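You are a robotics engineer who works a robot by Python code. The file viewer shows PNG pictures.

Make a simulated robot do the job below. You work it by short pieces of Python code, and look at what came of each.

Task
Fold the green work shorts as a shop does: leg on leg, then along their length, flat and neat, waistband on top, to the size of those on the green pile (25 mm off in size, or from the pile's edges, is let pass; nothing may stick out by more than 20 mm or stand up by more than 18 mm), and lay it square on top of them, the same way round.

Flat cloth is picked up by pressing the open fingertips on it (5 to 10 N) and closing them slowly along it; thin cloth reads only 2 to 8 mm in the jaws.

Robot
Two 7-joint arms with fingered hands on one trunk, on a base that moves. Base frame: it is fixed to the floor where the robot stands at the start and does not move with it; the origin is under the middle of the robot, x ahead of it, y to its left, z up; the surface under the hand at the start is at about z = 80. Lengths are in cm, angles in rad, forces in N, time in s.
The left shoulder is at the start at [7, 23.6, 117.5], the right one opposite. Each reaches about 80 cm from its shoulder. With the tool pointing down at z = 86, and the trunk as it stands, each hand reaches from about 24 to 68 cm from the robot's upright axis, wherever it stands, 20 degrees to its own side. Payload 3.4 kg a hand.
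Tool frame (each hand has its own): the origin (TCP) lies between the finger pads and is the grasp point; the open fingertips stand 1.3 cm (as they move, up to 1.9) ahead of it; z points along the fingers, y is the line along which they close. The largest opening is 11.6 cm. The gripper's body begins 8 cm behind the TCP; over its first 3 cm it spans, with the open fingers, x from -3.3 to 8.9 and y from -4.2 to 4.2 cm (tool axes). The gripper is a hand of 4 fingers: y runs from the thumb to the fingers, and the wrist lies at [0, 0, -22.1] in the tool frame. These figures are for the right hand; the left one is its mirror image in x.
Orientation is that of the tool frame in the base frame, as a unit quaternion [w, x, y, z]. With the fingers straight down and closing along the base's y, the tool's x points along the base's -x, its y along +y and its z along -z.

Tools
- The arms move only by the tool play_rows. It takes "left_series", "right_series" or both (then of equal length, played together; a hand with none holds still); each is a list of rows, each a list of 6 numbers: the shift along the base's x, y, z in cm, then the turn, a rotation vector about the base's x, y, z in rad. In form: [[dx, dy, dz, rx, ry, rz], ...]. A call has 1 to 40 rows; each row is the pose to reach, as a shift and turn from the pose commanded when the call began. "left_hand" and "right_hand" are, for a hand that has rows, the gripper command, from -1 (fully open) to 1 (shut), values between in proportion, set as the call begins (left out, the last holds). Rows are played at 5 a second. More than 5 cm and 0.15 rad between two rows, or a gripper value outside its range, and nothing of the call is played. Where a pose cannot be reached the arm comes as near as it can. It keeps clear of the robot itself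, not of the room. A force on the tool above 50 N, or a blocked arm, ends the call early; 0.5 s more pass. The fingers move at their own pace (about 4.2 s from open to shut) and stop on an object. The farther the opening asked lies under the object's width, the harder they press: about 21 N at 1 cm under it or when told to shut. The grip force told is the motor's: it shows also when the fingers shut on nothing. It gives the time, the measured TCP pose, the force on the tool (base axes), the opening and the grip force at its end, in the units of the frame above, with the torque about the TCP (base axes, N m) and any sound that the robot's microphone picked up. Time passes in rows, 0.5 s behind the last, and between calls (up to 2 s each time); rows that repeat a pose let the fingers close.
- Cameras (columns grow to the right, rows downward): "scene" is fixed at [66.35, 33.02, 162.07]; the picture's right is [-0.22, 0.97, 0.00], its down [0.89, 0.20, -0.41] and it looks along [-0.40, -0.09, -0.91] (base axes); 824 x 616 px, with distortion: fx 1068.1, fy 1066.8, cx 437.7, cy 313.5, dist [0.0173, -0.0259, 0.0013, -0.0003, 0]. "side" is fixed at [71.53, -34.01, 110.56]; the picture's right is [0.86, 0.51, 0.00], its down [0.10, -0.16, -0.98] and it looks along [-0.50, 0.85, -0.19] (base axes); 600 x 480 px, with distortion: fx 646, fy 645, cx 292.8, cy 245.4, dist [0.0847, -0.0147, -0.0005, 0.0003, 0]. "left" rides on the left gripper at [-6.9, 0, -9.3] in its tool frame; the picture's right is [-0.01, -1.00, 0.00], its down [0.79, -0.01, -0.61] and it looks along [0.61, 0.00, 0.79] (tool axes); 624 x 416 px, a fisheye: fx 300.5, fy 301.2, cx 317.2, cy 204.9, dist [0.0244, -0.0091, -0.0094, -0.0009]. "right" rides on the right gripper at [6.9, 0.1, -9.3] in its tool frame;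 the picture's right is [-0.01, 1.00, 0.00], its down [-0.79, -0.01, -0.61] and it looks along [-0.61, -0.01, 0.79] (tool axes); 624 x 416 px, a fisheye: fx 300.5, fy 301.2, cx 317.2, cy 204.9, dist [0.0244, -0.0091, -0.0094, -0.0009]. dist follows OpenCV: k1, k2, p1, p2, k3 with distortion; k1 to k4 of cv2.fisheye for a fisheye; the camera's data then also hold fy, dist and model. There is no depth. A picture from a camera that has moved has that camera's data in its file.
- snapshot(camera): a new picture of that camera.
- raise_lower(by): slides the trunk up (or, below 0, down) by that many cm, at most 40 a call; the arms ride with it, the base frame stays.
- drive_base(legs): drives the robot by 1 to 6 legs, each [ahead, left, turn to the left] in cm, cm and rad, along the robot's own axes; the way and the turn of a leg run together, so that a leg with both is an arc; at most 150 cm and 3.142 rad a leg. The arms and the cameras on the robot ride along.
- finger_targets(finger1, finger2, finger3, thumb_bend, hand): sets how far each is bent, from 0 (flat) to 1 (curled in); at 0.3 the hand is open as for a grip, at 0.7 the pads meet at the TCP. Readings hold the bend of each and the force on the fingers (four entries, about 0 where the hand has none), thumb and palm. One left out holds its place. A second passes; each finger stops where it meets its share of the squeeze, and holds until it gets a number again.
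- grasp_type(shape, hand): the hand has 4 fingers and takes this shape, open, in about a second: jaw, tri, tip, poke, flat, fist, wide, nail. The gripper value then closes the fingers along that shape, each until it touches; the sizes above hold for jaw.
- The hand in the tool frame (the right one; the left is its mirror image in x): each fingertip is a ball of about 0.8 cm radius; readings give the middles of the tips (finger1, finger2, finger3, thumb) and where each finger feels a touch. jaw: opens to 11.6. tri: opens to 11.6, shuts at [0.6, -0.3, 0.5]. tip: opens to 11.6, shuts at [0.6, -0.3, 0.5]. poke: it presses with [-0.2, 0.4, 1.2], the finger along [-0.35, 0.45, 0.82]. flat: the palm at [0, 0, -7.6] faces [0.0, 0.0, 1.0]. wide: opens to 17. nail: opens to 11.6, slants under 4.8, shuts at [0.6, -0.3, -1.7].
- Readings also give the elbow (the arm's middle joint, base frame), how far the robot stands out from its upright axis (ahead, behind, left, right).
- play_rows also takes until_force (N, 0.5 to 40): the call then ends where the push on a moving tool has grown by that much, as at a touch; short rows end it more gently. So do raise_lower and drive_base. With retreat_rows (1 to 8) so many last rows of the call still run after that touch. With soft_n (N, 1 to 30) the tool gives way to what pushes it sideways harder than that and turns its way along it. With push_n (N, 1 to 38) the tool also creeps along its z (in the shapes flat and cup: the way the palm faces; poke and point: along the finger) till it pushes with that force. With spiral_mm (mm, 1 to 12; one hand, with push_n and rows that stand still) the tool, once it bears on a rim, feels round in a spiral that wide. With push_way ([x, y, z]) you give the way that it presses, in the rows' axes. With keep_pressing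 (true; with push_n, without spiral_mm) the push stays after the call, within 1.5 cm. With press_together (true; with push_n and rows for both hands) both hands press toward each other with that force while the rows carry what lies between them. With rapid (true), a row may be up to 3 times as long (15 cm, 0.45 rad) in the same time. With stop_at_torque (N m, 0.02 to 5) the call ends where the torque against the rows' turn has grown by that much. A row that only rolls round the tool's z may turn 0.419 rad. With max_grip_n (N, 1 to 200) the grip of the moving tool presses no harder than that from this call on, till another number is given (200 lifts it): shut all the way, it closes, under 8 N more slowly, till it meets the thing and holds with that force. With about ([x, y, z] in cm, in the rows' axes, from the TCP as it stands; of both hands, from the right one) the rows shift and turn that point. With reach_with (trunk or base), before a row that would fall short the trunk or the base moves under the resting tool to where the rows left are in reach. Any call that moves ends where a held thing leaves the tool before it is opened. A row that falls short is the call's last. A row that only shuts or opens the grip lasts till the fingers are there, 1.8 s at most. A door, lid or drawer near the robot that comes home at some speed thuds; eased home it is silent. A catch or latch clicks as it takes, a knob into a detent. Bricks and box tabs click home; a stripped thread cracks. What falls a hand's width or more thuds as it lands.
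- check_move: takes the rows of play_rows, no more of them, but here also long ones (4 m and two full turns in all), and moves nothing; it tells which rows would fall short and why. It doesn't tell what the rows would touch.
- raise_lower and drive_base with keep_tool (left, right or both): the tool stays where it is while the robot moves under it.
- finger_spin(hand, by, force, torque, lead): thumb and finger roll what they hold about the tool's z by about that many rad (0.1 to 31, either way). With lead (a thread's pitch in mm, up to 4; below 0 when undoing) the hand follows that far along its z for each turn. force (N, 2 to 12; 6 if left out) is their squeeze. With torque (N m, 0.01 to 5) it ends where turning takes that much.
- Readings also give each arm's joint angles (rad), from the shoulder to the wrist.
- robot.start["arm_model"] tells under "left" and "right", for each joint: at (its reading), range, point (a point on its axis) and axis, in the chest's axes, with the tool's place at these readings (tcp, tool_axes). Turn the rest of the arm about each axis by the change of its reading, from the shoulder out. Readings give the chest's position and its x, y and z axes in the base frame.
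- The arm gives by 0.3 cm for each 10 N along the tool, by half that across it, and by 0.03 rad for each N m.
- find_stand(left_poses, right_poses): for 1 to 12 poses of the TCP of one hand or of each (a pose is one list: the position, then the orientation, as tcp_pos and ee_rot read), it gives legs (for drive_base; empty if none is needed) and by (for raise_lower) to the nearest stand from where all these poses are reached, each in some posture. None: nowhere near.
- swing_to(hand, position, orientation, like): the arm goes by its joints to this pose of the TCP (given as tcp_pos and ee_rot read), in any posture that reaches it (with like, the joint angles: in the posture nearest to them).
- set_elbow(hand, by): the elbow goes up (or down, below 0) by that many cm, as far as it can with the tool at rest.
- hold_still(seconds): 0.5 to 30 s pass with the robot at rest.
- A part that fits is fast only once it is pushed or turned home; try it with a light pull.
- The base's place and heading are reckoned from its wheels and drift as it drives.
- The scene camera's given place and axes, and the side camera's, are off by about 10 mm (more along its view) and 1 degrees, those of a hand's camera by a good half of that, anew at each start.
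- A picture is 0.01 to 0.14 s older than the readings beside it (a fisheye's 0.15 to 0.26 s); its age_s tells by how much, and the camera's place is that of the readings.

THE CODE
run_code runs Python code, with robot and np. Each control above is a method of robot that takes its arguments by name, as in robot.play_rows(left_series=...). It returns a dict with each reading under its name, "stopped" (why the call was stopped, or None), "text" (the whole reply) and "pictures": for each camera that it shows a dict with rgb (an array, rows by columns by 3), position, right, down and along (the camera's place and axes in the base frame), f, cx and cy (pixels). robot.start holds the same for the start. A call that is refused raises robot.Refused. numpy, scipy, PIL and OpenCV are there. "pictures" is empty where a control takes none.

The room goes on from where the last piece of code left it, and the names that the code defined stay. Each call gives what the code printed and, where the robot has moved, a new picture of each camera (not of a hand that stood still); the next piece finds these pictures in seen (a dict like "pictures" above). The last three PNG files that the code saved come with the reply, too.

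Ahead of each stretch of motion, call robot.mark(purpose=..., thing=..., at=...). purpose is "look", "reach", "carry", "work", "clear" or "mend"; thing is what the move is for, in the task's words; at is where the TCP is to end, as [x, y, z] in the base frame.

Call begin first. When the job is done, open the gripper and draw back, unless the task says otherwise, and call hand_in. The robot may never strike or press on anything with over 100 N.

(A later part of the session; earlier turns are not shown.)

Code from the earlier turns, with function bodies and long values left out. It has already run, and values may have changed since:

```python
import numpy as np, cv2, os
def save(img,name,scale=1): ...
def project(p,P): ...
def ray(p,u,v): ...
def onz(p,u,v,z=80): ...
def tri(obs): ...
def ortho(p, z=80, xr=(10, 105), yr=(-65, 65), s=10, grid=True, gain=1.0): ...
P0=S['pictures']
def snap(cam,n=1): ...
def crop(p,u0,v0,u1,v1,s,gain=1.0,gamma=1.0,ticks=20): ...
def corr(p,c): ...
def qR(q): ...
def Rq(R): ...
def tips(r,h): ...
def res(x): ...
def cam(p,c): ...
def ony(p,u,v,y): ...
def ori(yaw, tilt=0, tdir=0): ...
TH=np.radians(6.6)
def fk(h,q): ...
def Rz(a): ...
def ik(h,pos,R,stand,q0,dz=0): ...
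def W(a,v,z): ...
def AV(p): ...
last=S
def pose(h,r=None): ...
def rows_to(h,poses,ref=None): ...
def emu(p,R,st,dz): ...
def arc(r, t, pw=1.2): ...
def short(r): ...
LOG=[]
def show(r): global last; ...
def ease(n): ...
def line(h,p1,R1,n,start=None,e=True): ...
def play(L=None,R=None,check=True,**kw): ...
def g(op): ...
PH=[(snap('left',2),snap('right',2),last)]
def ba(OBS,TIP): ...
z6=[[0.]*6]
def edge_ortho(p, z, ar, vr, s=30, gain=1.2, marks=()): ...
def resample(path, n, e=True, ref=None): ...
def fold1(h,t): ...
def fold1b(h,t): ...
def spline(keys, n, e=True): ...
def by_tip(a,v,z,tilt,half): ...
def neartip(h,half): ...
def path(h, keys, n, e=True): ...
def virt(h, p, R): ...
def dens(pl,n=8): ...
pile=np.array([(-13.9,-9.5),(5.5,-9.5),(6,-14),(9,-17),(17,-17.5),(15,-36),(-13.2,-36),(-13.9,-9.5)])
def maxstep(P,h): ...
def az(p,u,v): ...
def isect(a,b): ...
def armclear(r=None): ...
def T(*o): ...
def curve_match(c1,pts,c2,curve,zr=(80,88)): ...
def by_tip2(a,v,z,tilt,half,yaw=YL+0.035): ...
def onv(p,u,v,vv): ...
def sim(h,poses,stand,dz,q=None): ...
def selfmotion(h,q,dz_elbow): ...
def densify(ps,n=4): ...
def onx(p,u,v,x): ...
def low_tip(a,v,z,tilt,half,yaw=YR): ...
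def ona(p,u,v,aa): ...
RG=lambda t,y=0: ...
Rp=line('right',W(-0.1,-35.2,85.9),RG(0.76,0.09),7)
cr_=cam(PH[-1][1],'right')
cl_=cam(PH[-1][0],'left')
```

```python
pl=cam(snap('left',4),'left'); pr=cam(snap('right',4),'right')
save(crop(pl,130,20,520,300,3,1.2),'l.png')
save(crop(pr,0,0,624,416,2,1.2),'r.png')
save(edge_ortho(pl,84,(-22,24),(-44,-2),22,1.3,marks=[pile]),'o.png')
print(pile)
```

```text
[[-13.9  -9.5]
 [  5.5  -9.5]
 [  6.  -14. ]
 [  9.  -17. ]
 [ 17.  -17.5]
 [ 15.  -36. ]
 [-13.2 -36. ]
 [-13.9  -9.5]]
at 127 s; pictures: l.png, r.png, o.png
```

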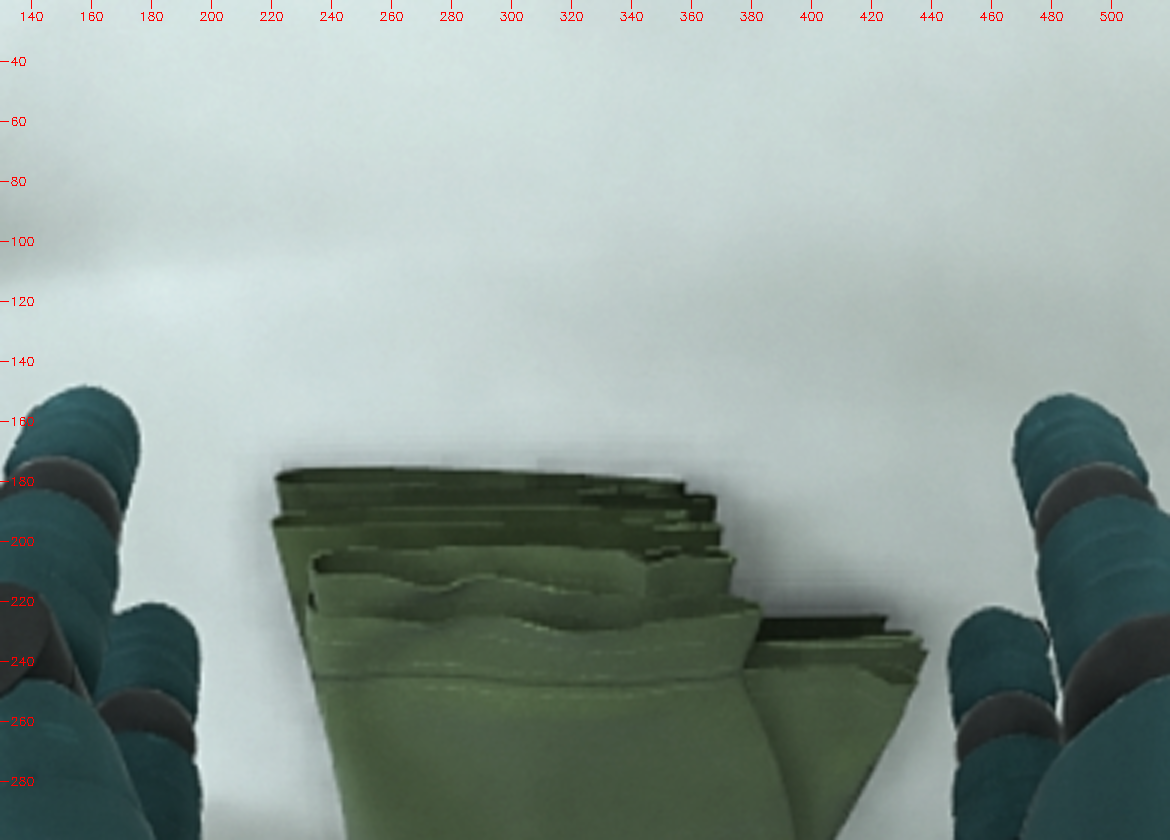

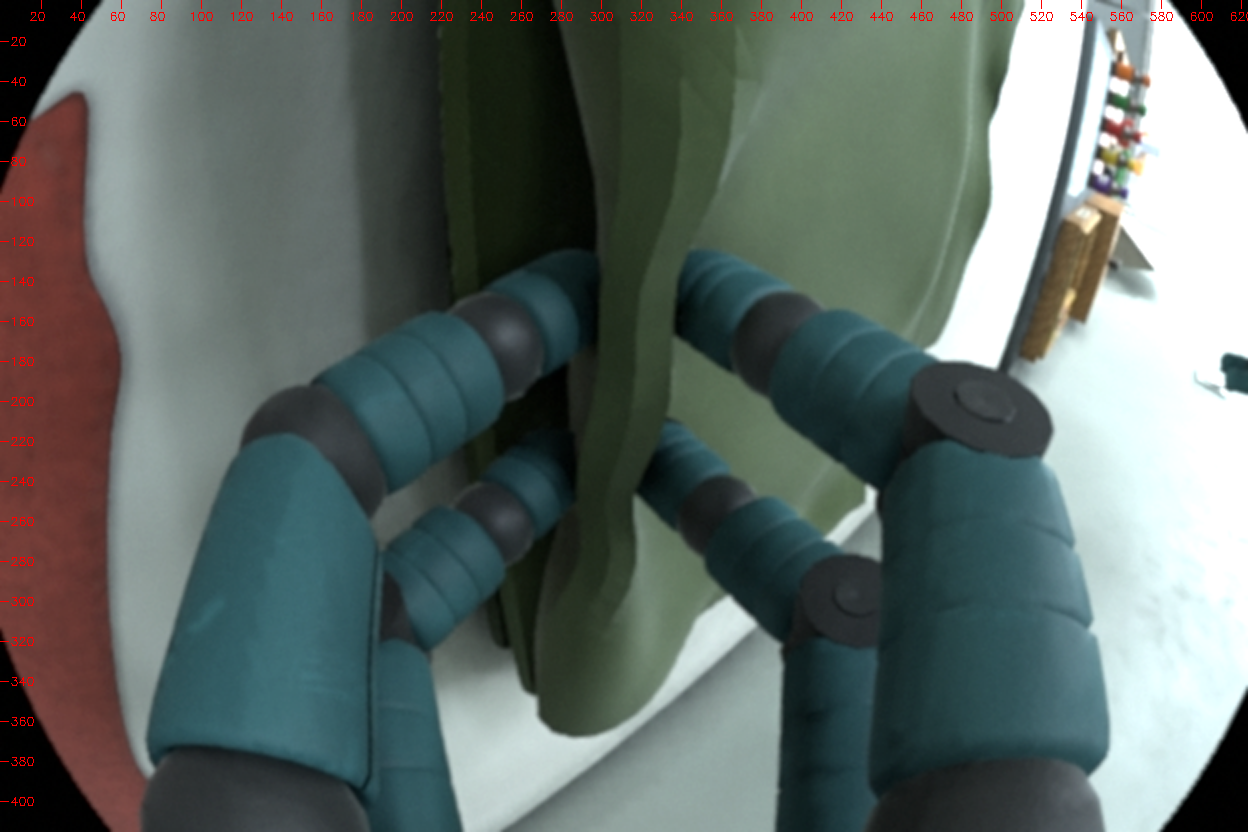

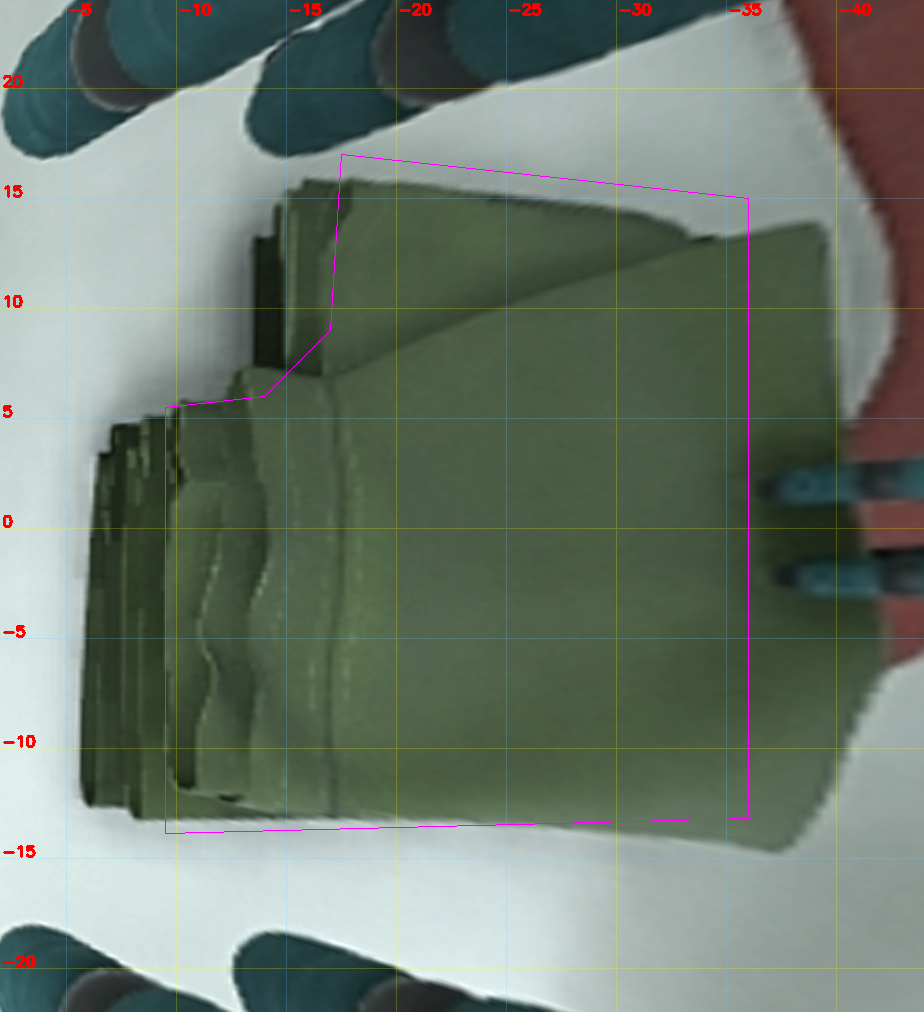

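```python
stand=last['robot x, y, heading']
def rep(poses,h='right',dz=9):
    for o in sim(h,poses,stand,dz): print(np.round(o[0],1),round(o[1],1),np.round(o[2],2),'err',o[3],'post',o[5],'cam',o[6])
keys=[(1,W(0,-37.6,86.3),RG(0.62,0.04)),(2,W(-2,-38.0,90.5),RG(0.35,0)),(3,W(-8,-33.8,90.5),RG(0,0))]
P=path('right',keys,12)
print(maxstep(P,'right'))
rep(P)
print('--')
rep(P+[(W(-8,-33.5,85),RG(0,0)),(W(0,-33.5,89),RG(0,0)),(W(8.3,-33.5,85),RG(0,0)),(W(8.3,-35,86),RG(0.3,0)),(W(8.3,-32,86),RG(-0.3,0))])
save(pl['rgb'],'l.png',1.5)
for p,R in P:
    t=p+np.array([[1.9,2.3,.5],[-1.9,2.3,.5],[-1.9,-2.3,.5],[1.9,-2.3,.5]])@R.T
    print([ (*np.round(AV(x),1),round(x[2],1)) for x in t[[0,2]]])
```

```text
(np.float64(1.9480903675035737), 0.09281977635924443)
[  0.1 -35.8] 86.0 [ 0.79  1.45 -1.7   0.93  2.71 -1.38 -2.53] err 0.0 post 11.8 cam 18.4
[  0.1 -36.4] 86.0 [ 0.79  1.46 -1.7   0.94  2.69 -1.37 -2.52] err 0.0 post 11.7 cam 18.5
[  0.1 -37. ] 86.1 [ 0.8   1.48 -1.69  0.97  2.66 -1.33 -2.49] err 0.0 post 11.4 cam 18.5
[  0.  -37.5] 86.2 [ 0.82  1.53 -1.69  1.03  2.62 -1.28 -2.45] err 0.0 post 10.9 cam 18.4
[ -0.1 -37.8] 86.8 [ 0.83  1.59 -1.67  1.14  2.55 -1.21 -2.38] err 0.0 post 10.1 cam 17.8
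[ -0.6 -38. ] 88.5 [ 0.84  1.71 -1.62  1.31  2.43 -1.13 -2.27] err 0.0 post 8.6 cam 16.8
[ -1.4 -38. ] 90.1 [ 0.83  1.82 -1.56  1.48  2.31 -1.06 -2.14] err 0.0 post 7.0 cam 16.2
[ -2.4 -37.9] 90.5 [ 0.8   1.89 -1.53  1.62  2.19 -0.98 -2.03] err 0.0 post 6.0 cam 16.2
[ -3.7 -37.1] 90.5 [ 0.75  1.96 -1.51  1.77  2.06 -0.88 -1.89] err 0.0 post 5.2 cam 16.8
[ -5.3 -36. ] 90.5 [ 0.7   2.03 -1.5   1.93  1.9  -0.79 -1.72] err 0.0 post 4.5 cam 18.0
[ -6.8 -34.8] 90.5 [ 0.65  2.08 -1.49  2.06  1.72 -0.72 -1.53] err 0.0 post 4.0 cam 19.6
[ -8.  -33.8] 90.5 [ 0.62  2.11 -1.49  2.16  1.55 -0.69 -1.36] err 0.0 post 3.7 cam 21.1
--
[  0.1 -35.8] 86.0 [ 0.79  1.45 -1.7   0.93  2.71 -1.38 -2.53] err 0.0 post 11.8 cam 18.4
[  0.1 -36.4] 86.0 [ 0.79  1.46 -1.7   0.94  2.69 -1.37 -2.52] err 0.0 post 11.7 cam 18.5
[  0.1 -37. ] 86.1 [ 0.8   1.48 -1.69  0.97  2.66 -1.33 -2.49] err 0.0 post 11.4 cam 18.5
[  0.  -37.5] 86.2 [ 0.82  1.53 -1.69  1.03  2.62 -1.28 -2.45] err 0.0 post 10.9 cam 18.4
[ -0.1 -37.8] 86.8 [ 0.83  1.59 -1.67  1.14  2.55 -1.21 -2.38] err 0.0 post 10.1 cam 17.8
[ -0.6 -38. ] 88.5 [ 0.84  1.71 -1.62  1.31  2.43 -1.13 -2.27] err 0.0 post 8.6 cam 16.8
[ -1.4 -38. ] 90.1 [ 0.83  1.82 -1.56  1.48  2.31 -1.06 -2.14] err 0.0 post 7.0 cam 16.2
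[ -2.4 -37.9] 90.5 [ 0.8   1.89 -1.53  1.62  2.19 -0.98 -2.03] err 0.0 post 6.0 cam 16.2
[ -3.7 -37.1] 90.5 [ 0.75  1.96 -1.51  1.77  2.06 -0.88 -1.89] err 0.0 post 5.2 cam 16.8
[ -5.3 -36. ] 90.5 [ 0.7   2.03 -1.5   1.93  1.9  -0.79 -1.72] err 0.0 post 4.5 cam 18.0
[ -6.8 -34.8] 90.5 [ 0.65  2.08 -1.49  2.06  1.72 -0.72 -1.53] err 0.0 post 4.0 cam 19.6
[ -8.  -33.8] 90.5 [ 0.62  2.11 -1.49  2.16  1.55 -0.69 -1.36] err 0.0 post 3.7 cam 21.1
[ -8.  -33.5] 85.0 [ 0.58  1.94 -1.56  2.06  1.4  -0.6  -1.24] err 0.0 post 6.1 cam 21.4
[ -0.  -33.5] 89.0 [ 0.68  1.85 -1.37  1.95  1.54 -0.88 -1.31] err 0.0 post 7.2 cam 13.5
[  8.3 -33.5] 85.0 [ 0.75  1.51 -1.32  1.58  1.51 -1.   -1.36] err 0.0 post 11.3 cam 7.2
[  8.3 -35. ] 86.0 [ 0.71  1.5  -1.29  1.3   2.02 -1.06 -1.86] err 0.01 post 11.5 cam 6.5
[  8.3 -32. ] 86.0 [ 0.74  1.45 -1.3   1.78  1.07 -1.22 -0.96] err 0.01 post 12.1 cam 13.6
[(np.float64(-2.0), np.float64(-33.9), np.float64(87.2)), (np.float64(2.1), np.float64(-37.0), np.float64(84.0))]
[(np.float64(-2.0), np.float64(-34.5), np.float64(87.1)), (np.float64(2.1), np.float64(-37.6), np.float64(84.1))]
[(np.float64(-2.0), np.float64(-35.0), np.float64(87.2)), (np.float64(2.0), np.float64(-38.3), np.float64(84.2))]
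[(np.float64(-2.0), np.float64(-35.4), np.float64(87.2)), (np.float64(2.0), np.float64(-38.9), np.float64(84.5))]
[(np.float64(-2.1), np.float64(-35.6), np.float64(87.6)), (np.float64(1.8), np.float64(-39.4), np.float64(85.1))]
[(np.float64(-2.6), np.float64(-35.7), np.float64(89.1)), (np.float64(1.3), np.float64(-39.7), np.float64(86.9))]
[(np.float64(-3.4), np.float64(-35.7), np.float64(90.6)), (np.float64(0.5), np.float64(-39.9), np.float64(88.8))]
[(np.float64(-4.3), np.float64(-35.6), np.float64(90.7)), (np.float64(-0.5), np.float64(-39.9), np.float64(89.3))]
[(np.float64(-5.6), np.float64(-34.8), np.float64(90.5)), (np.float64(-1.8), np.float64(-39.3), np.float64(89.5))]
[(np.float64(-7.2), np.float64(-33.6), np.float64(90.3)), (np.float64(-3.4), np.float64(-38.2), np.float64(89.7))]
[(np.float64(-8.7), np.float64(-32.5), np.float64(90.1)), (np.float64(-4.9), np.float64(-37.0), np.float64(89.9))]
[(np.float64(-9.9), np.float64(-31.5), np.float64(90.0)), (np.float64(-6.1), np.float64(-36.1), np.float64(90.0))]
at 127 s; pictures: l.png
```

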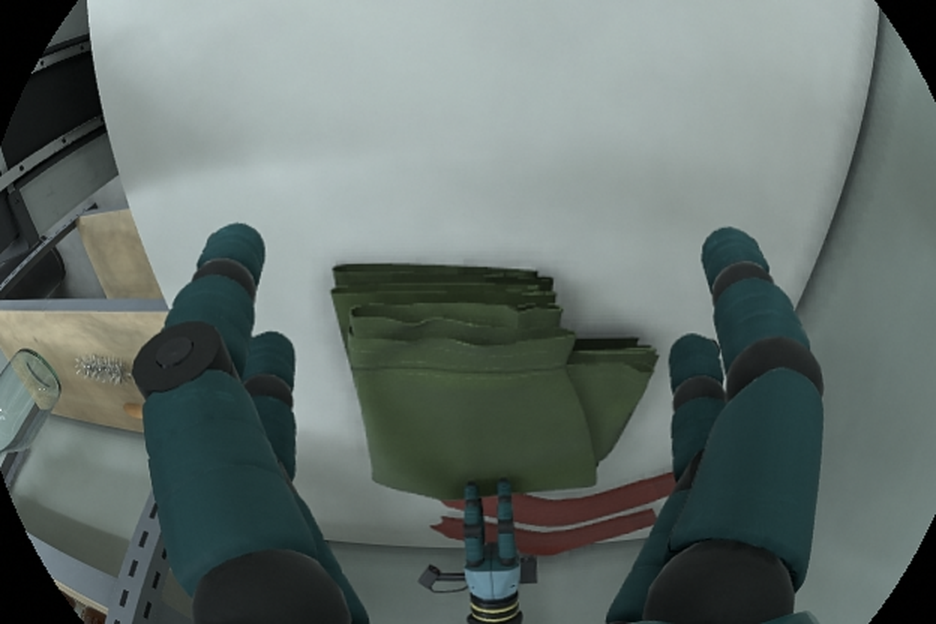

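```python
p0,R0=pose('right')
keys=[(0.5,p0+np.array([0,0,-0.15]),RG(0.75,0.05)),(1.6,W(0,-37.6,86.2),RG(0.62,0.02)),(2.5,W(-1.5,-38.0,90.3),RG(0.35,0)),(3.5,W(-8,-33.8,91.0),RG(0,0))]
P=path('right',keys,16)
print(maxstep(P,'right'))
for p,R in P: print(np.round(AV(p),1),round(p[2],1),end=' | ')
robot.mark(purpose='clear',thing='green work shorts',at=[float(x) for x in P[-1][0]])
r=play(R=P,right_hand=g(6.4))
print(armclear())
pl=cam(snap('left',4),'left'); pr=cam(snap('right',4),'right'); PH.append((pl,pr,last))
save(crop(pl,190,150,470,380,4,1.2),'l.png')
save(crop(pr,0,0,624,416,2,1.2),'r.png')
save(edge_ortho(pl,84,(-22,24),(-44,-2),22,1.3,marks=[pile]),'o.png')
```

```text
(np.float64(1.7862757810392345), 0.09044730171605873)
[  0.  -35.3] 85.9 | [  0.  -35.3] 85.8 | [  0.  -35.3] 85.8 | [  0.  -35.5] 85.8 | [  0. -36.] 85.9 | [  0.  -36.8] 86.0 | [  0.  -37.4] 86.1 | [ -0.1 -37.7] 86.6 | [ -0.4 -37.9] 88.0 | [ -1. -38.] 89.6 | [ -1.6 -38. ] 90.4 | [ -2.7 -37.5] 90.6 | [ -4.  -36.6] 90.8 | [ -5.5 -35.6] 90.9 | [ -6.9 -34.6] 91.0 | [ -8.  -33.8] 91.0 | t 130.8 stopped None base [19.1, 11.44, 0.242] chest [19.53, 11.11, 126.52]
  left [ 52.93   7.25 103.99] av [-1.06  5.03] yaw -173.8 z [ 0.   -0.01 -1.  ] F [0.7, 0.2, 0.4] open 11.59 grip 0.1 ff [0.0, 0.0, 0.0, 0.0, 0.0, 0.0] 
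     q [1.365, -0.089, -1.429, 1.674, 1.379, -1.742, -1.546]
  right [ 50.4  -32.1   91.01] av [ -8.1  -33.77] yaw 96.5 z [-0.01  0.   -1.  ] F [0.6, -0.4, -0.6] open 6.39 grip 0.1 ff [0.0, 0.0, 0.1, 0.1, 0.0, 0.1] 
     q [0.504, 2.143, -1.408, 2.185, 1.597, -0.642, -1.363]
4.612004405953959
at 131 s; pictures: scene, right, side, l.png, r.png, o.png
```

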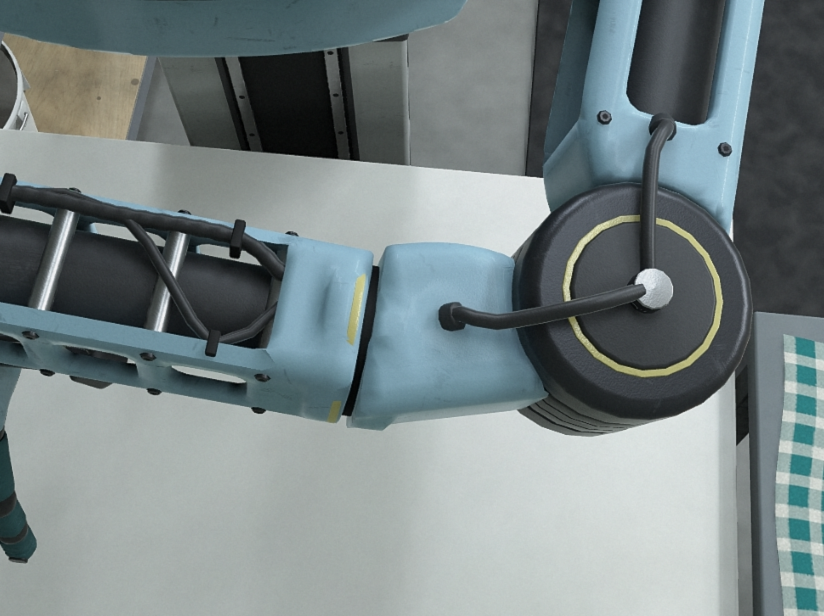

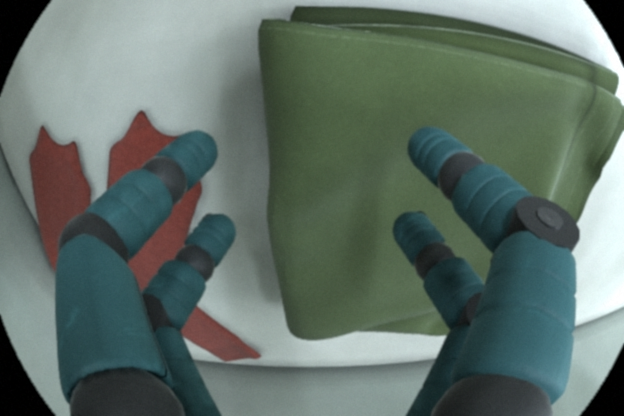

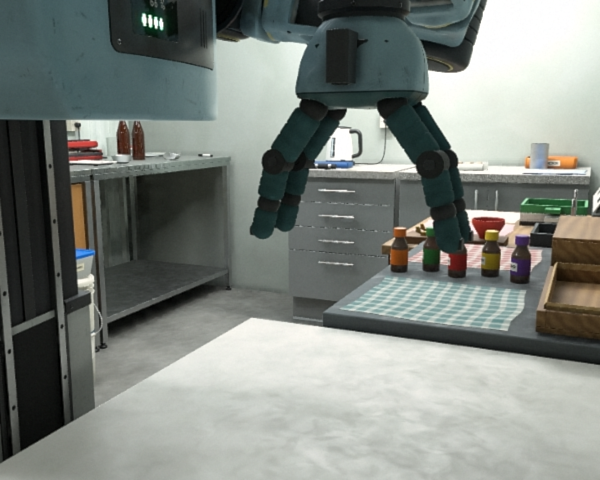

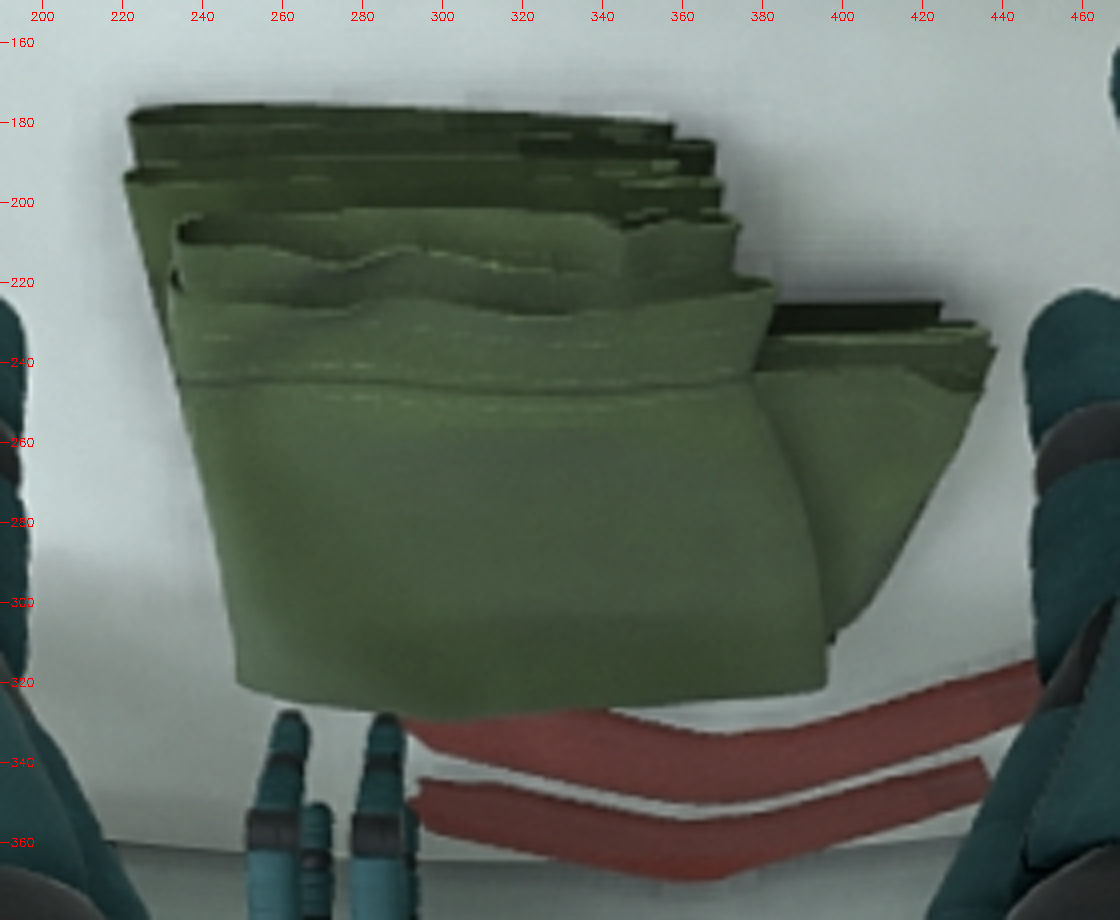

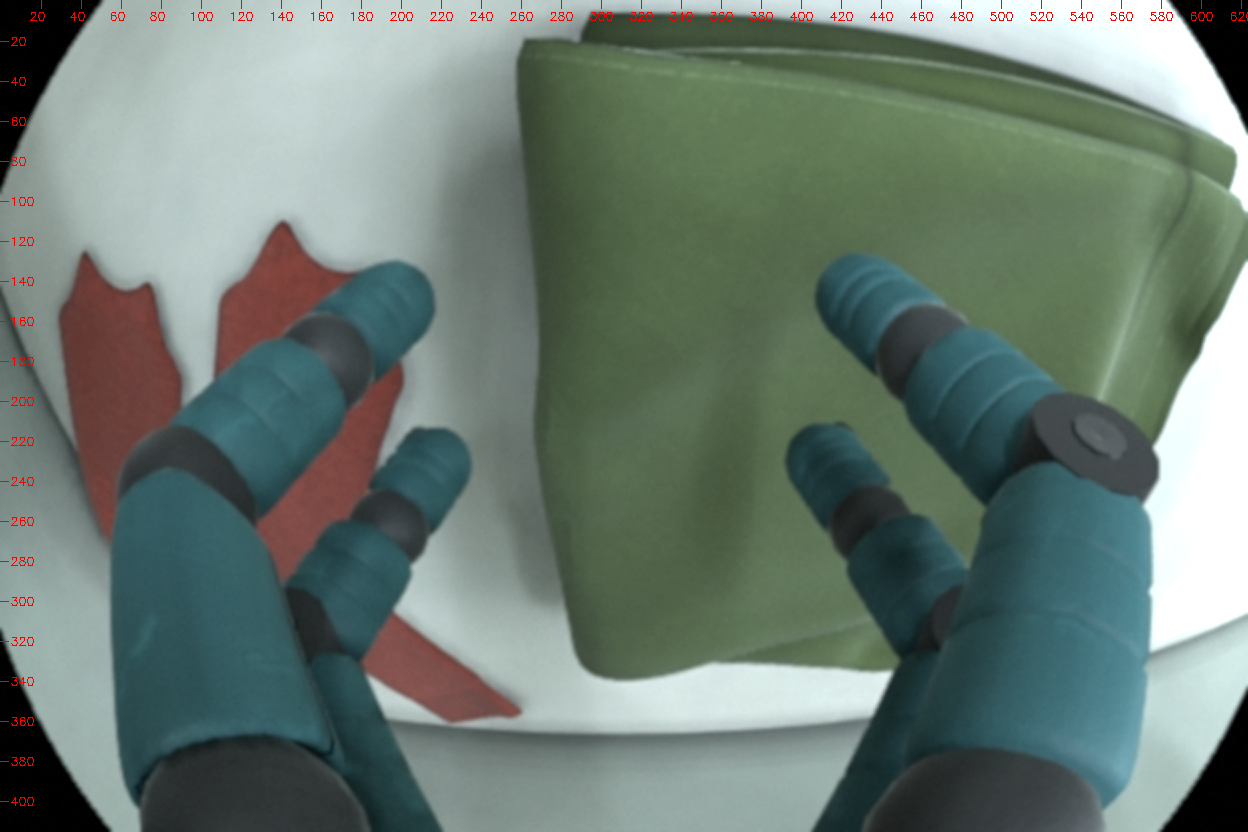

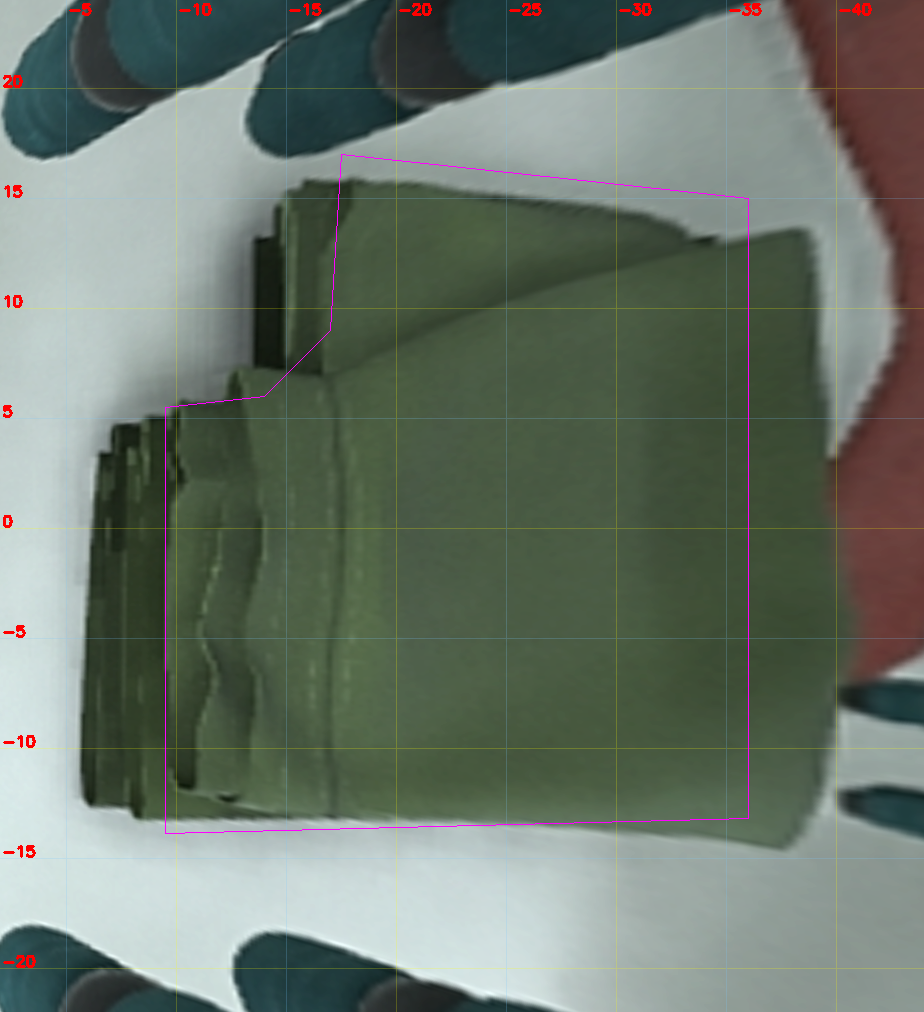

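```python
print(AV(pr['position']),pr['position'][2],AV(pl['position']),pl['position'][2])
def pa(x): return (*np.round(AV(x),1),round(float(x[2]),1))
print('nose silhouette from the right camera')
for u,v in [(262,20),(258,35),(262,80),(267,140),(268,180),(267,215),(272,260),(282,305),(290,330),(310,339)]:
    print((u,v),[pa(onz(pr,u,v,z)) for z in (83.5,84.5,85.5)])
print('seam side')
for u,v in [(300,20),(350,27),(400,37),(450,48),(500,60),(550,73),(596,85),(620,103)]:
    print((u,v),[pa(onz(pr,u,v,z)) for z in (83.5,84.5,85.5)])
print('pile')
for u,v in [(290,18),(296,7),(400,11),(340,24),(400,24),(500,35),(596,66),(617,74)]:
    print((u,v),[pa(onz(pr,u,v,z)) for z in (80.5,81.5,82.7)])
print('left silhouettes')
for u,v in [(249,320),(265,324),(285,327),(300,329),(330,327),(360,324),(395,321)]:
    print((u,v),[pa(onz(pl,u,v,z)) for z in (84.5,85.5,86.5)])
save(crop(pr,230,0,624,130,3,1.3),'r.png')
save(edge_ortho(pr,84.5,(-20,22),(-44,-4),22,1.3,marks=[pile]),'o.png')
```

```text
[-14.43 -33.6 ] 99.86374708013686 [-1.11 12.44] 113.07213823574239
nose silhouette from the right camera
(262, 20) [(np.float64(-13.9), np.float64(-36.4), 83.5), (np.float64(-14.0), np.float64(-36.2), 84.5), (np.float64(-14.0), np.float64(-36.1), 85.5)]
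(258, 35) [(np.float64(-13.1), np.float64(-36.7), 83.5), (np.float64(-13.2), np.float64(-36.5), 84.5), (np.float64(-13.3), np.float64(-36.3), 85.5)]
(262, 80) [(np.float64(-10.6), np.float64(-36.7), 83.5), (np.float64(-10.8), np.float64(-36.5), 84.5), (np.float64(-11.1), np.float64(-36.3), 85.5)]
(267, 140) [(np.float64(-6.9), np.float64(-36.7), 83.5), (np.float64(-7.4), np.float64(-36.5), 84.5), (np.float64(-7.8), np.float64(-36.3), 85.5)]
(268, 180) [(np.float64(-4.1), np.float64(-37.0), 83.5), (np.float64(-4.7), np.float64(-36.8), 84.5), (np.float64(-5.4), np.float64(-36.6), 85.5)]
(267, 215) [(np.float64(-1.2), np.float64(-37.4), 83.5), (np.float64(-2.0), np.float64(-37.2), 84.5), (np.float64(-2.8), np.float64(-36.9), 85.5)]
(272, 260) [(np.float64(3.5), np.float64(-37.6), 83.5), (np.float64(2.4), np.float64(-37.3), 84.5), (np.float64(1.3), np.float64(-37.1), 85.5)]
(282, 305) [(np.float64(10.0), np.float64(-37.4), 83.5), (np.float64(8.5), np.float64(-37.2), 84.5), (np.float64(7.0), np.float64(-37.0), 85.5)]
(290, 330) [(np.float64(15.0), np.float64(-37.1), 83.5), (np.float64(13.2), np.float64(-36.9), 84.5), (np.float64(11.4), np.float64(-36.7), 85.5)]
(310, 339) [(np.float64(17.2), np.float64(-35.0), 83.5), (np.float64(15.2), np.float64(-34.9), 84.5), (np.float64(13.3), np.float64(-34.8), 85.5)]
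seam side
(300, 20) [(np.float64(-13.8), np.float64(-34.5), 83.5), (np.float64(-13.8), np.float64(-34.4), 84.5), (np.float64(-13.9), np.float64(-34.4), 85.5)]
(350, 27) [(np.float64(-13.4), np.float64(-31.9), 83.5), (np.float64(-13.5), np.float64(-32.0), 84.5), (np.float64(-13.5), np.float64(-32.1), 85.5)]
(400, 37) [(np.float64(-13.0), np.float64(-29.3), 83.5), (np.float64(-13.1), np.float64(-29.5), 84.5), (np.float64(-13.2), np.float64(-29.8), 85.5)]
(450, 48) [(np.float64(-12.7), np.float64(-26.3), 83.5), (np.float64(-12.8), np.float64(-26.8), 84.5), (np.float64(-12.9), np.float64(-27.2), 85.5)]
(500, 60) [(np.float64(-12.4), np.float64(-22.9), 83.5), (np.float64(-12.6), np.float64(-23.6), 84.5), (np.float64(-12.7), np.float64(-24.2), 85.5)]
(550, 73) [(np.float64(-12.3), np.float64(-18.7), 83.5), (np.float64(-12.5), np.float64(-19.6), 84.5), (np.float64(-12.6), np.float64(-20.5), 85.5)]
(596, 85) [(np.float64(-12.5), np.float64(-13.4), 83.5), (np.float64(-12.6), np.float64(-14.6), 84.5), (np.float64(-12.7), np.float64(-15.9), 85.5)]
(620, 103) [(np.float64(-11.8), np.float64(-9.2), 83.5), (np.float64(-12.0), np.float64(-10.7), 84.5), (np.float64(-12.1), np.float64(-12.2), 85.5)]
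pile
(290, 18) [(np.float64(-13.8), np.float64(-35.2), 80.5), (np.float64(-13.9), np.float64(-35.1), 81.5), (np.float64(-13.9), np.float64(-35.0), 82.7)]
(296, 7) [(np.float64(-14.5), np.float64(-34.8), 80.5), (np.float64(-14.5), np.float64(-34.8), 81.5), (np.float64(-14.5), np.float64(-34.7), 82.7)]
(400, 11) [(np.float64(-14.4), np.float64(-28.5), 80.5), (np.float64(-14.4), np.float64(-28.8), 81.5), (np.float64(-14.4), np.float64(-29.1), 82.7)]
(340, 24) [(np.float64(-13.4), np.float64(-32.2), 80.5), (np.float64(-13.4), np.float64(-32.3), 81.5), (np.float64(-13.5), np.float64(-32.4), 82.7)]
(400, 24) [(np.float64(-13.6), np.float64(-28.5), 80.5), (np.float64(-13.6), np.float64(-28.8), 81.5), (np.float64(-13.7), np.float64(-29.1), 82.7)]
(500, 35) [(np.float64(-13.9), np.float64(-21.2), 80.5), (np.float64(-13.9), np.float64(-21.9), 81.5), (np.float64(-13.9), np.float64(-22.7), 82.7)]
(596, 66) [(np.float64(-13.8), np.float64(-10.3), 80.5), (np.float64(-13.9), np.float64(-11.5), 81.5), (np.float64(-13.9), np.float64(-12.9), 82.7)]
(617, 74) [(np.float64(-14.0), np.float64(-6.5), 80.5), (np.float64(-14.0), np.float64(-7.9), 81.5), (np.float64(-14.1), np.float64(-9.6), 82.7)]
left silhouettes
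(249, 320) [(np.float64(-14.3), np.float64(-36.7), 84.5), (np.float64(-13.9), np.float64(-35.0), 85.5), (np.float64(-13.4), np.float64(-33.3), 86.5)]
(265, 324) [(np.float64(-11.4), np.float64(-38.0), 84.5), (np.float64(-11.1), np.float64(-36.2), 85.5), (np.float64(-10.7), np.float64(-34.4), 86.5)]
(285, 327) [(np.float64(-7.7), np.float64(-38.9), 84.5), (np.float64(-7.5), np.float64(-37.1), 85.5), (np.float64(-7.2), np.float64(-35.3), 86.5)]
(300, 329) [(np.float64(-4.9), np.float64(-39.6), 84.5), (np.float64(-4.7), np.float64(-37.8), 85.5), (np.float64(-4.6), np.float64(-36.0), 86.5)]
(330, 327) [(np.float64(0.9), np.float64(-38.8), 84.5), (np.float64(0.8), np.float64(-37.0), 85.5), (np.float64(0.7), np.float64(-35.2), 86.5)]
(360, 324) [(np.float64(6.5), np.float64(-37.9), 84.5), (np.float64(6.2), np.float64(-36.2), 85.5), (np.float64(6.0), np.float64(-34.4), 86.5)]
(395, 321) [(np.float64(13.2), np.float64(-37.5), 84.5), (np.float64(12.7), np.float64(-35.7), 85.5), (np.float64(12.2), np.float64(-34.0), 86.5)]
at 131 s; pictures: r.png, o.png
```

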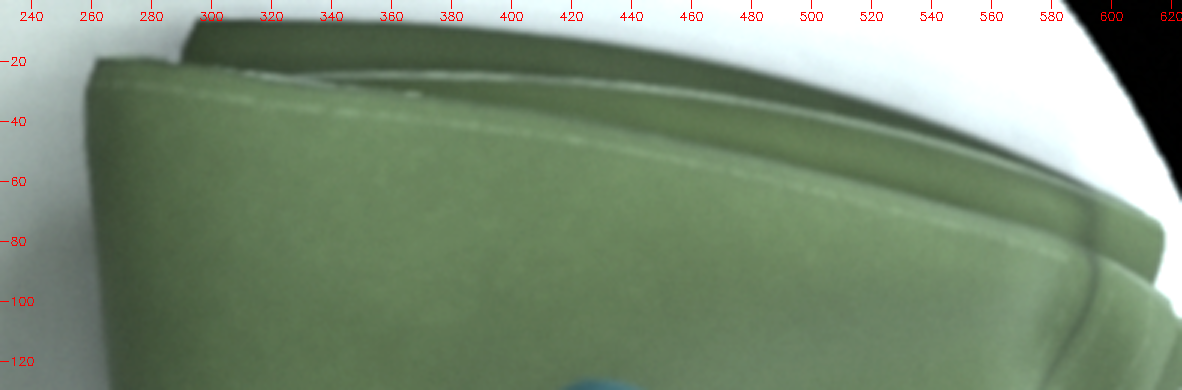

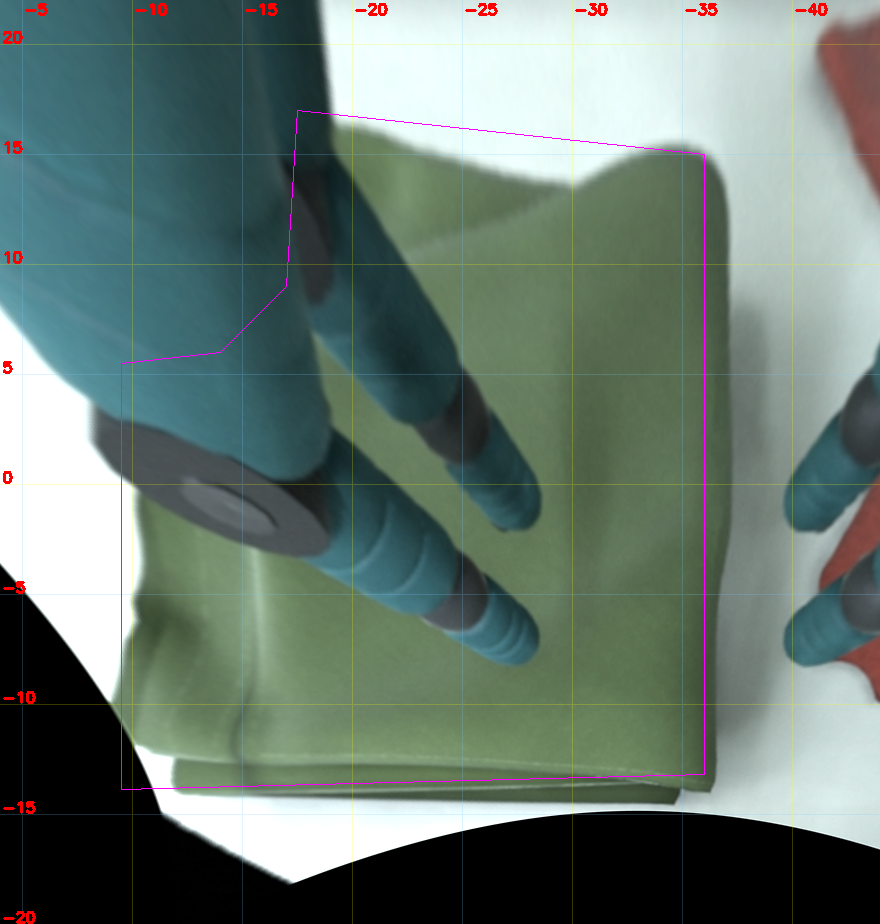

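```python
sc=np.array(P0['side']['position']); found=[]
allp=[]
for i,r in enumerate(LOG):
    for c,p in (r.get('pictures') or {}).items():
        if c in('left','right'): allp.append((i,c,p))
for i,(a,b,_) in enumerate(PH):
    allp+= [('PH%d'%i,'left',a),('PH%d'%i,'right',b)]
for i,c,p in allp:
    if p is None: continue
    d=sc-np.array(p['position']); d/=np.linalg.norm(d)
    ang=np.degrees(np.arccos(d@np.array(p['along'])))
    if ang<70:
        uv=project(p,sc[None])[0]; print(i,c,round(ang),uv)
        if 0<uv[0]<624 and 0<uv[1]<416: found.append((p,uv))
print(len(allp),len(found))
if found:
    ims=[]
    for p,uv in found[:4]:
        im=p['rgb'].copy(); cv2.circle(im,(int(uv[0]),int(uv[1])),14,(255,0,0),1); ims.append(im)
    save(np.vstack(ims),'f.png',1.3)
RT=lambda t=0: ori(TH,t,TH-np.pi/2)
P=path('right',[(1,W(-8,-33.5,88.5),RT())],14)
rep(P[::3]+[P[-1],(W(-8,-33.5,85),RT()),(W(0,-34.5,89),RT(0.2)),(W(8.3,-35,85),RT(0)),(W(8.3,-36.5,86),RT(0.3)),(W(8.3,-36.5,86),RT(0.5))])
```

```text
PH0 right 47 [102.62 334.81]
PH1 right 63 [512.5  468.74]
PH3 right 61 [415.95 510.06]
PH7 right 58 [ 95.89 415.89]
PH19 left 66 [  6.88 350.37]
PH24 left 58 [ 49.02 353.59]
PH25 left 51 [408.26 459.52]
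PH26 left 51 [408.38 459.53]
PH27 left 51 [408.41 459.55]
PH28 left 51 [408.33 459.6 ]
PH29 left 51 [411.39 459.79]
60 4
[ -8.1 -33.8] 90.9 [ 0.5   2.13 -1.41  2.17  1.61 -0.65 -1.31] err 0.0 post 4.7 cam 21.0
[ -8.1 -33.7] 90.4 [ 0.49  2.12 -1.41  2.16  1.59 -0.64 -0.99] err 0.0 post 4.9 cam 21.1
[ -8.  -33.6] 89.8 [ 0.49  2.1  -1.42  2.15  1.57 -0.62 -0.56] err 0.01 post 5.2 cam 21.1
[ -8.  -33.6] 89.1 [ 0.49  2.08 -1.43  2.14  1.54 -0.61 -0.13] err 0.01 post 5.4 cam 21.2
[ -8.  -33.5] 88.6 [ 0.49  2.06 -1.44  2.14  1.52 -0.61  0.2 ] err 0.0 post 5.5 cam 21.2
[ -8.  -33.5] 88.5 [ 0.49  2.06 -1.44  2.14  1.51 -0.61  0.27] err 0.0 post 5.6 cam 21.2
[ -8.  -33.5] 85.0 [ 0.46  1.95 -1.48  2.06  1.42 -0.56  0.35] err 0.0 post 6.8 cam 21.4
[  0.  -34.5] 89.0 [ 0.55  1.83 -1.25  2.03  1.24 -0.96  0.55] err 0.01 post 8.0 cam 14.9
[  8.3 -35. ] 85.0 [ 0.61  1.51 -1.18  1.54  1.53 -1.    0.15] err 0.01 post 11.2 cam 6.4
[  8.3 -36.5] 86.0 [ 0.63  1.49 -1.19  1.68  1.12 -1.15  0.48] err 0.01 post 11.5 cam 9.8
[  8.3 -36.5] 86.0 [ 0.64  1.42 -1.21  1.73  0.87 -1.31  0.66] err 0.0 post 12.2 cam 13.6
at 131 s; pictures: none, as the robot has not moved
```

```python
ims=[]
for p,uv in found[:4]:
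    im=p['rgb'].copy(); cv2.circle(im,(int(uv[0]),int(uv[1])),14,(255,0,0),1); ims.append(im)
print([i.shape for i in ims])
save(np.vstack([np.hstack(ims[:2]),np.hstack(ims[2:])]),'camplace.png',1.0)
```

```text
[(416, 624, 3), (416, 624, 3), (416, 624, 3), (416, 624, 3)]
at 131 s; pictures: camplace.png
```

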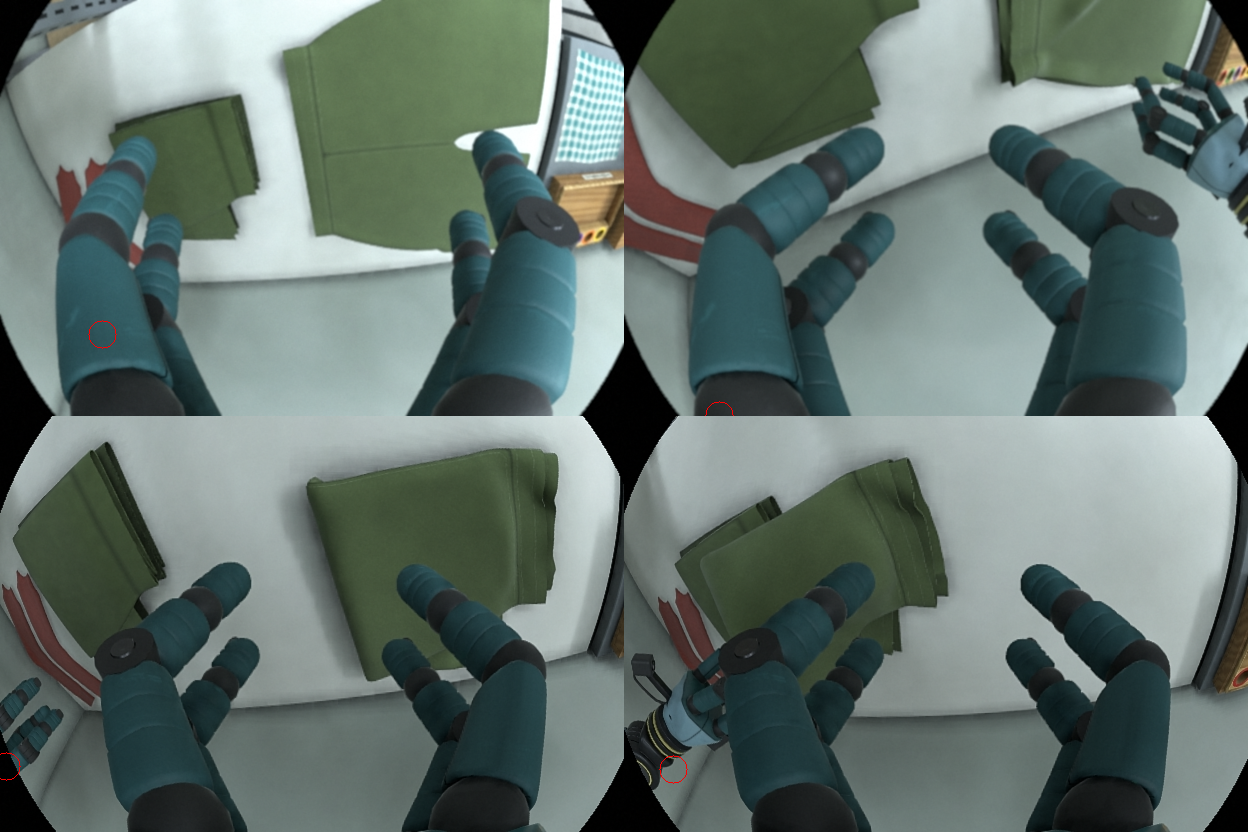

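```python
P=path('right',[(1,W(-8.1,-33.4,88.3),RT(0)),(1.35,W(-8.1,-33.4,85.9),RT(0))],18)
print(maxstep(P,'right'))
for p,R in P: print(round(p[2],1),round(np.degrees(np.arctan2(R[1,1],R[0,1]))),end=' | ')
ms=maxstep(P,'right')
if ms[1]<0.15:
    robot.mark(purpose='work',thing='green work shorts',at=[float(x) for x in W(-8.1,-33.4,85.0)])
    r=play(R=P)
    if r is not None and not r['stopped']:
        r=robot.play_rows(right_series=z6*7,push_n=15); show(r)
        pl=cam(snap('left',3),'left'); pr=cam(snap('right',3),'right'); PH.append((pl,pr,last))
        save(crop(pl,190,150,470,380,4,1.2),'l1.png')
print(armclear())
```

```text
(np.float64(0.5061213689117636), 0.1770826149047592)
91.0 90 | 91.0 82 | 90.9 72 | 90.8 62 | 90.7 52 | 90.5 42 | 90.2 33 | 89.9 25 | 89.6 18 | 89.2 12 | 88.9 9 | 88.5 7 | 88.1 7 | 87.7 7 | 87.2 7 | 86.7 7 | 86.2 7 | 85.9 7 | 4.612004405953959
at 131 s; pictures: none, as the robot has not moved
```

```python
p0,R0=pose('right')
n=12; P=[]
sy=np.cumsum([0.6]+[1]*10+[0.6]); sy/=sy[-1]
y0=np.arctan2(R0[1,1],R0[0,1])
for k in sy:
    P.append((p0+(W(-8.1,-33.4,87.9)-p0)*k, ori(y0+(TH-y0)*k)))
for z in (87.2,86.5,85.9): P.append((W(-8.1,-33.4,z),RT(0)))
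ms=maxstep(P,'right'); print(ms)
if ms[1]<0.15:
    robot.mark(purpose='work',thing='green work shorts',at=[float(x) for x in W(-8.1,-33.4,85.0)])
    r=play(R=P)
    if r is not None and not r['stopped']:
        r=robot.play_rows(right_series=z6*7,push_n=15); show(r)
        pl=cam(snap('left',3),'left'); pr=cam(snap('right',3),'right'); PH.append((pl,pr,last))
        save(crop(pl,190,150,470,380,4,1.2),'l1.png')
print(armclear())
```

```text
(np.float64(0.7000000000000028), 0.1401510549014645)
t 134.3 stopped None base [19.1, 11.44, 0.242] chest [19.53, 11.11, 126.68]
  left [ 52.92   7.26 104.  ] av [-1.07  5.04] yaw -173.8 z [ 0.   -0.01 -1.  ] F [0.5, 0.3, 0.3] open 11.59 grip 0.1 ff [0.0, 0.0, 0.1, 0.0, 0.0, 0.0] 
     q [1.363, -0.087, -1.433, 1.674, 1.377, -1.738, -1.546]
  right [ 50.34 -31.73  85.92] av [ -8.11 -33.4 ] yaw 6.6 z [-0.01 -0.   -1.  ] F [0.2, -1.1, 1.4] open 6.39 grip 0.1 ff [0.1, 0.0, 0.0, 0.0, 0.0, 0.1] 
     q [0.487, 1.972, -1.484, 2.093, 1.414, -0.581, 0.353]
t 136.1 stopped None base [19.1, 11.44, 0.242] chest [19.39, 11.28, 126.69]
  left [ 52.86   7.33 104.  ] av [-1.12  5.11] yaw -173.8 z [ 0.   -0.01 -1.  ] F [0.6, 0.3, 0.4] open 11.59 grip 0.0 ff [0.0, 0.1, 0.0, 0.0, 0.0, 0.0] 
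     q [1.363, -0.091, -1.433, 1.669, 1.375, -1.738, -1.548]
  right [ 50.35 -31.8   85.35] av [ -8.11 -33.47] yaw 6.6 z [-0.01 -0.01 -1.  ] F [-0.5, -1.1, 13.1] open 6.42 grip 0.2 ff [0.0, 0.1, 0.0, 0.1, 0.1, 0.0] 
     q [0.48, 1.95, -1.489, 2.073, 1.393, -0.574, 0.37]
   left_mean force [0.57, 0.33, 0.38]
   right_mean force [-0.15, -1.38, 7.97]
6.564686636281582
at 136 s; pictures: scene, right, side, l1.png
```

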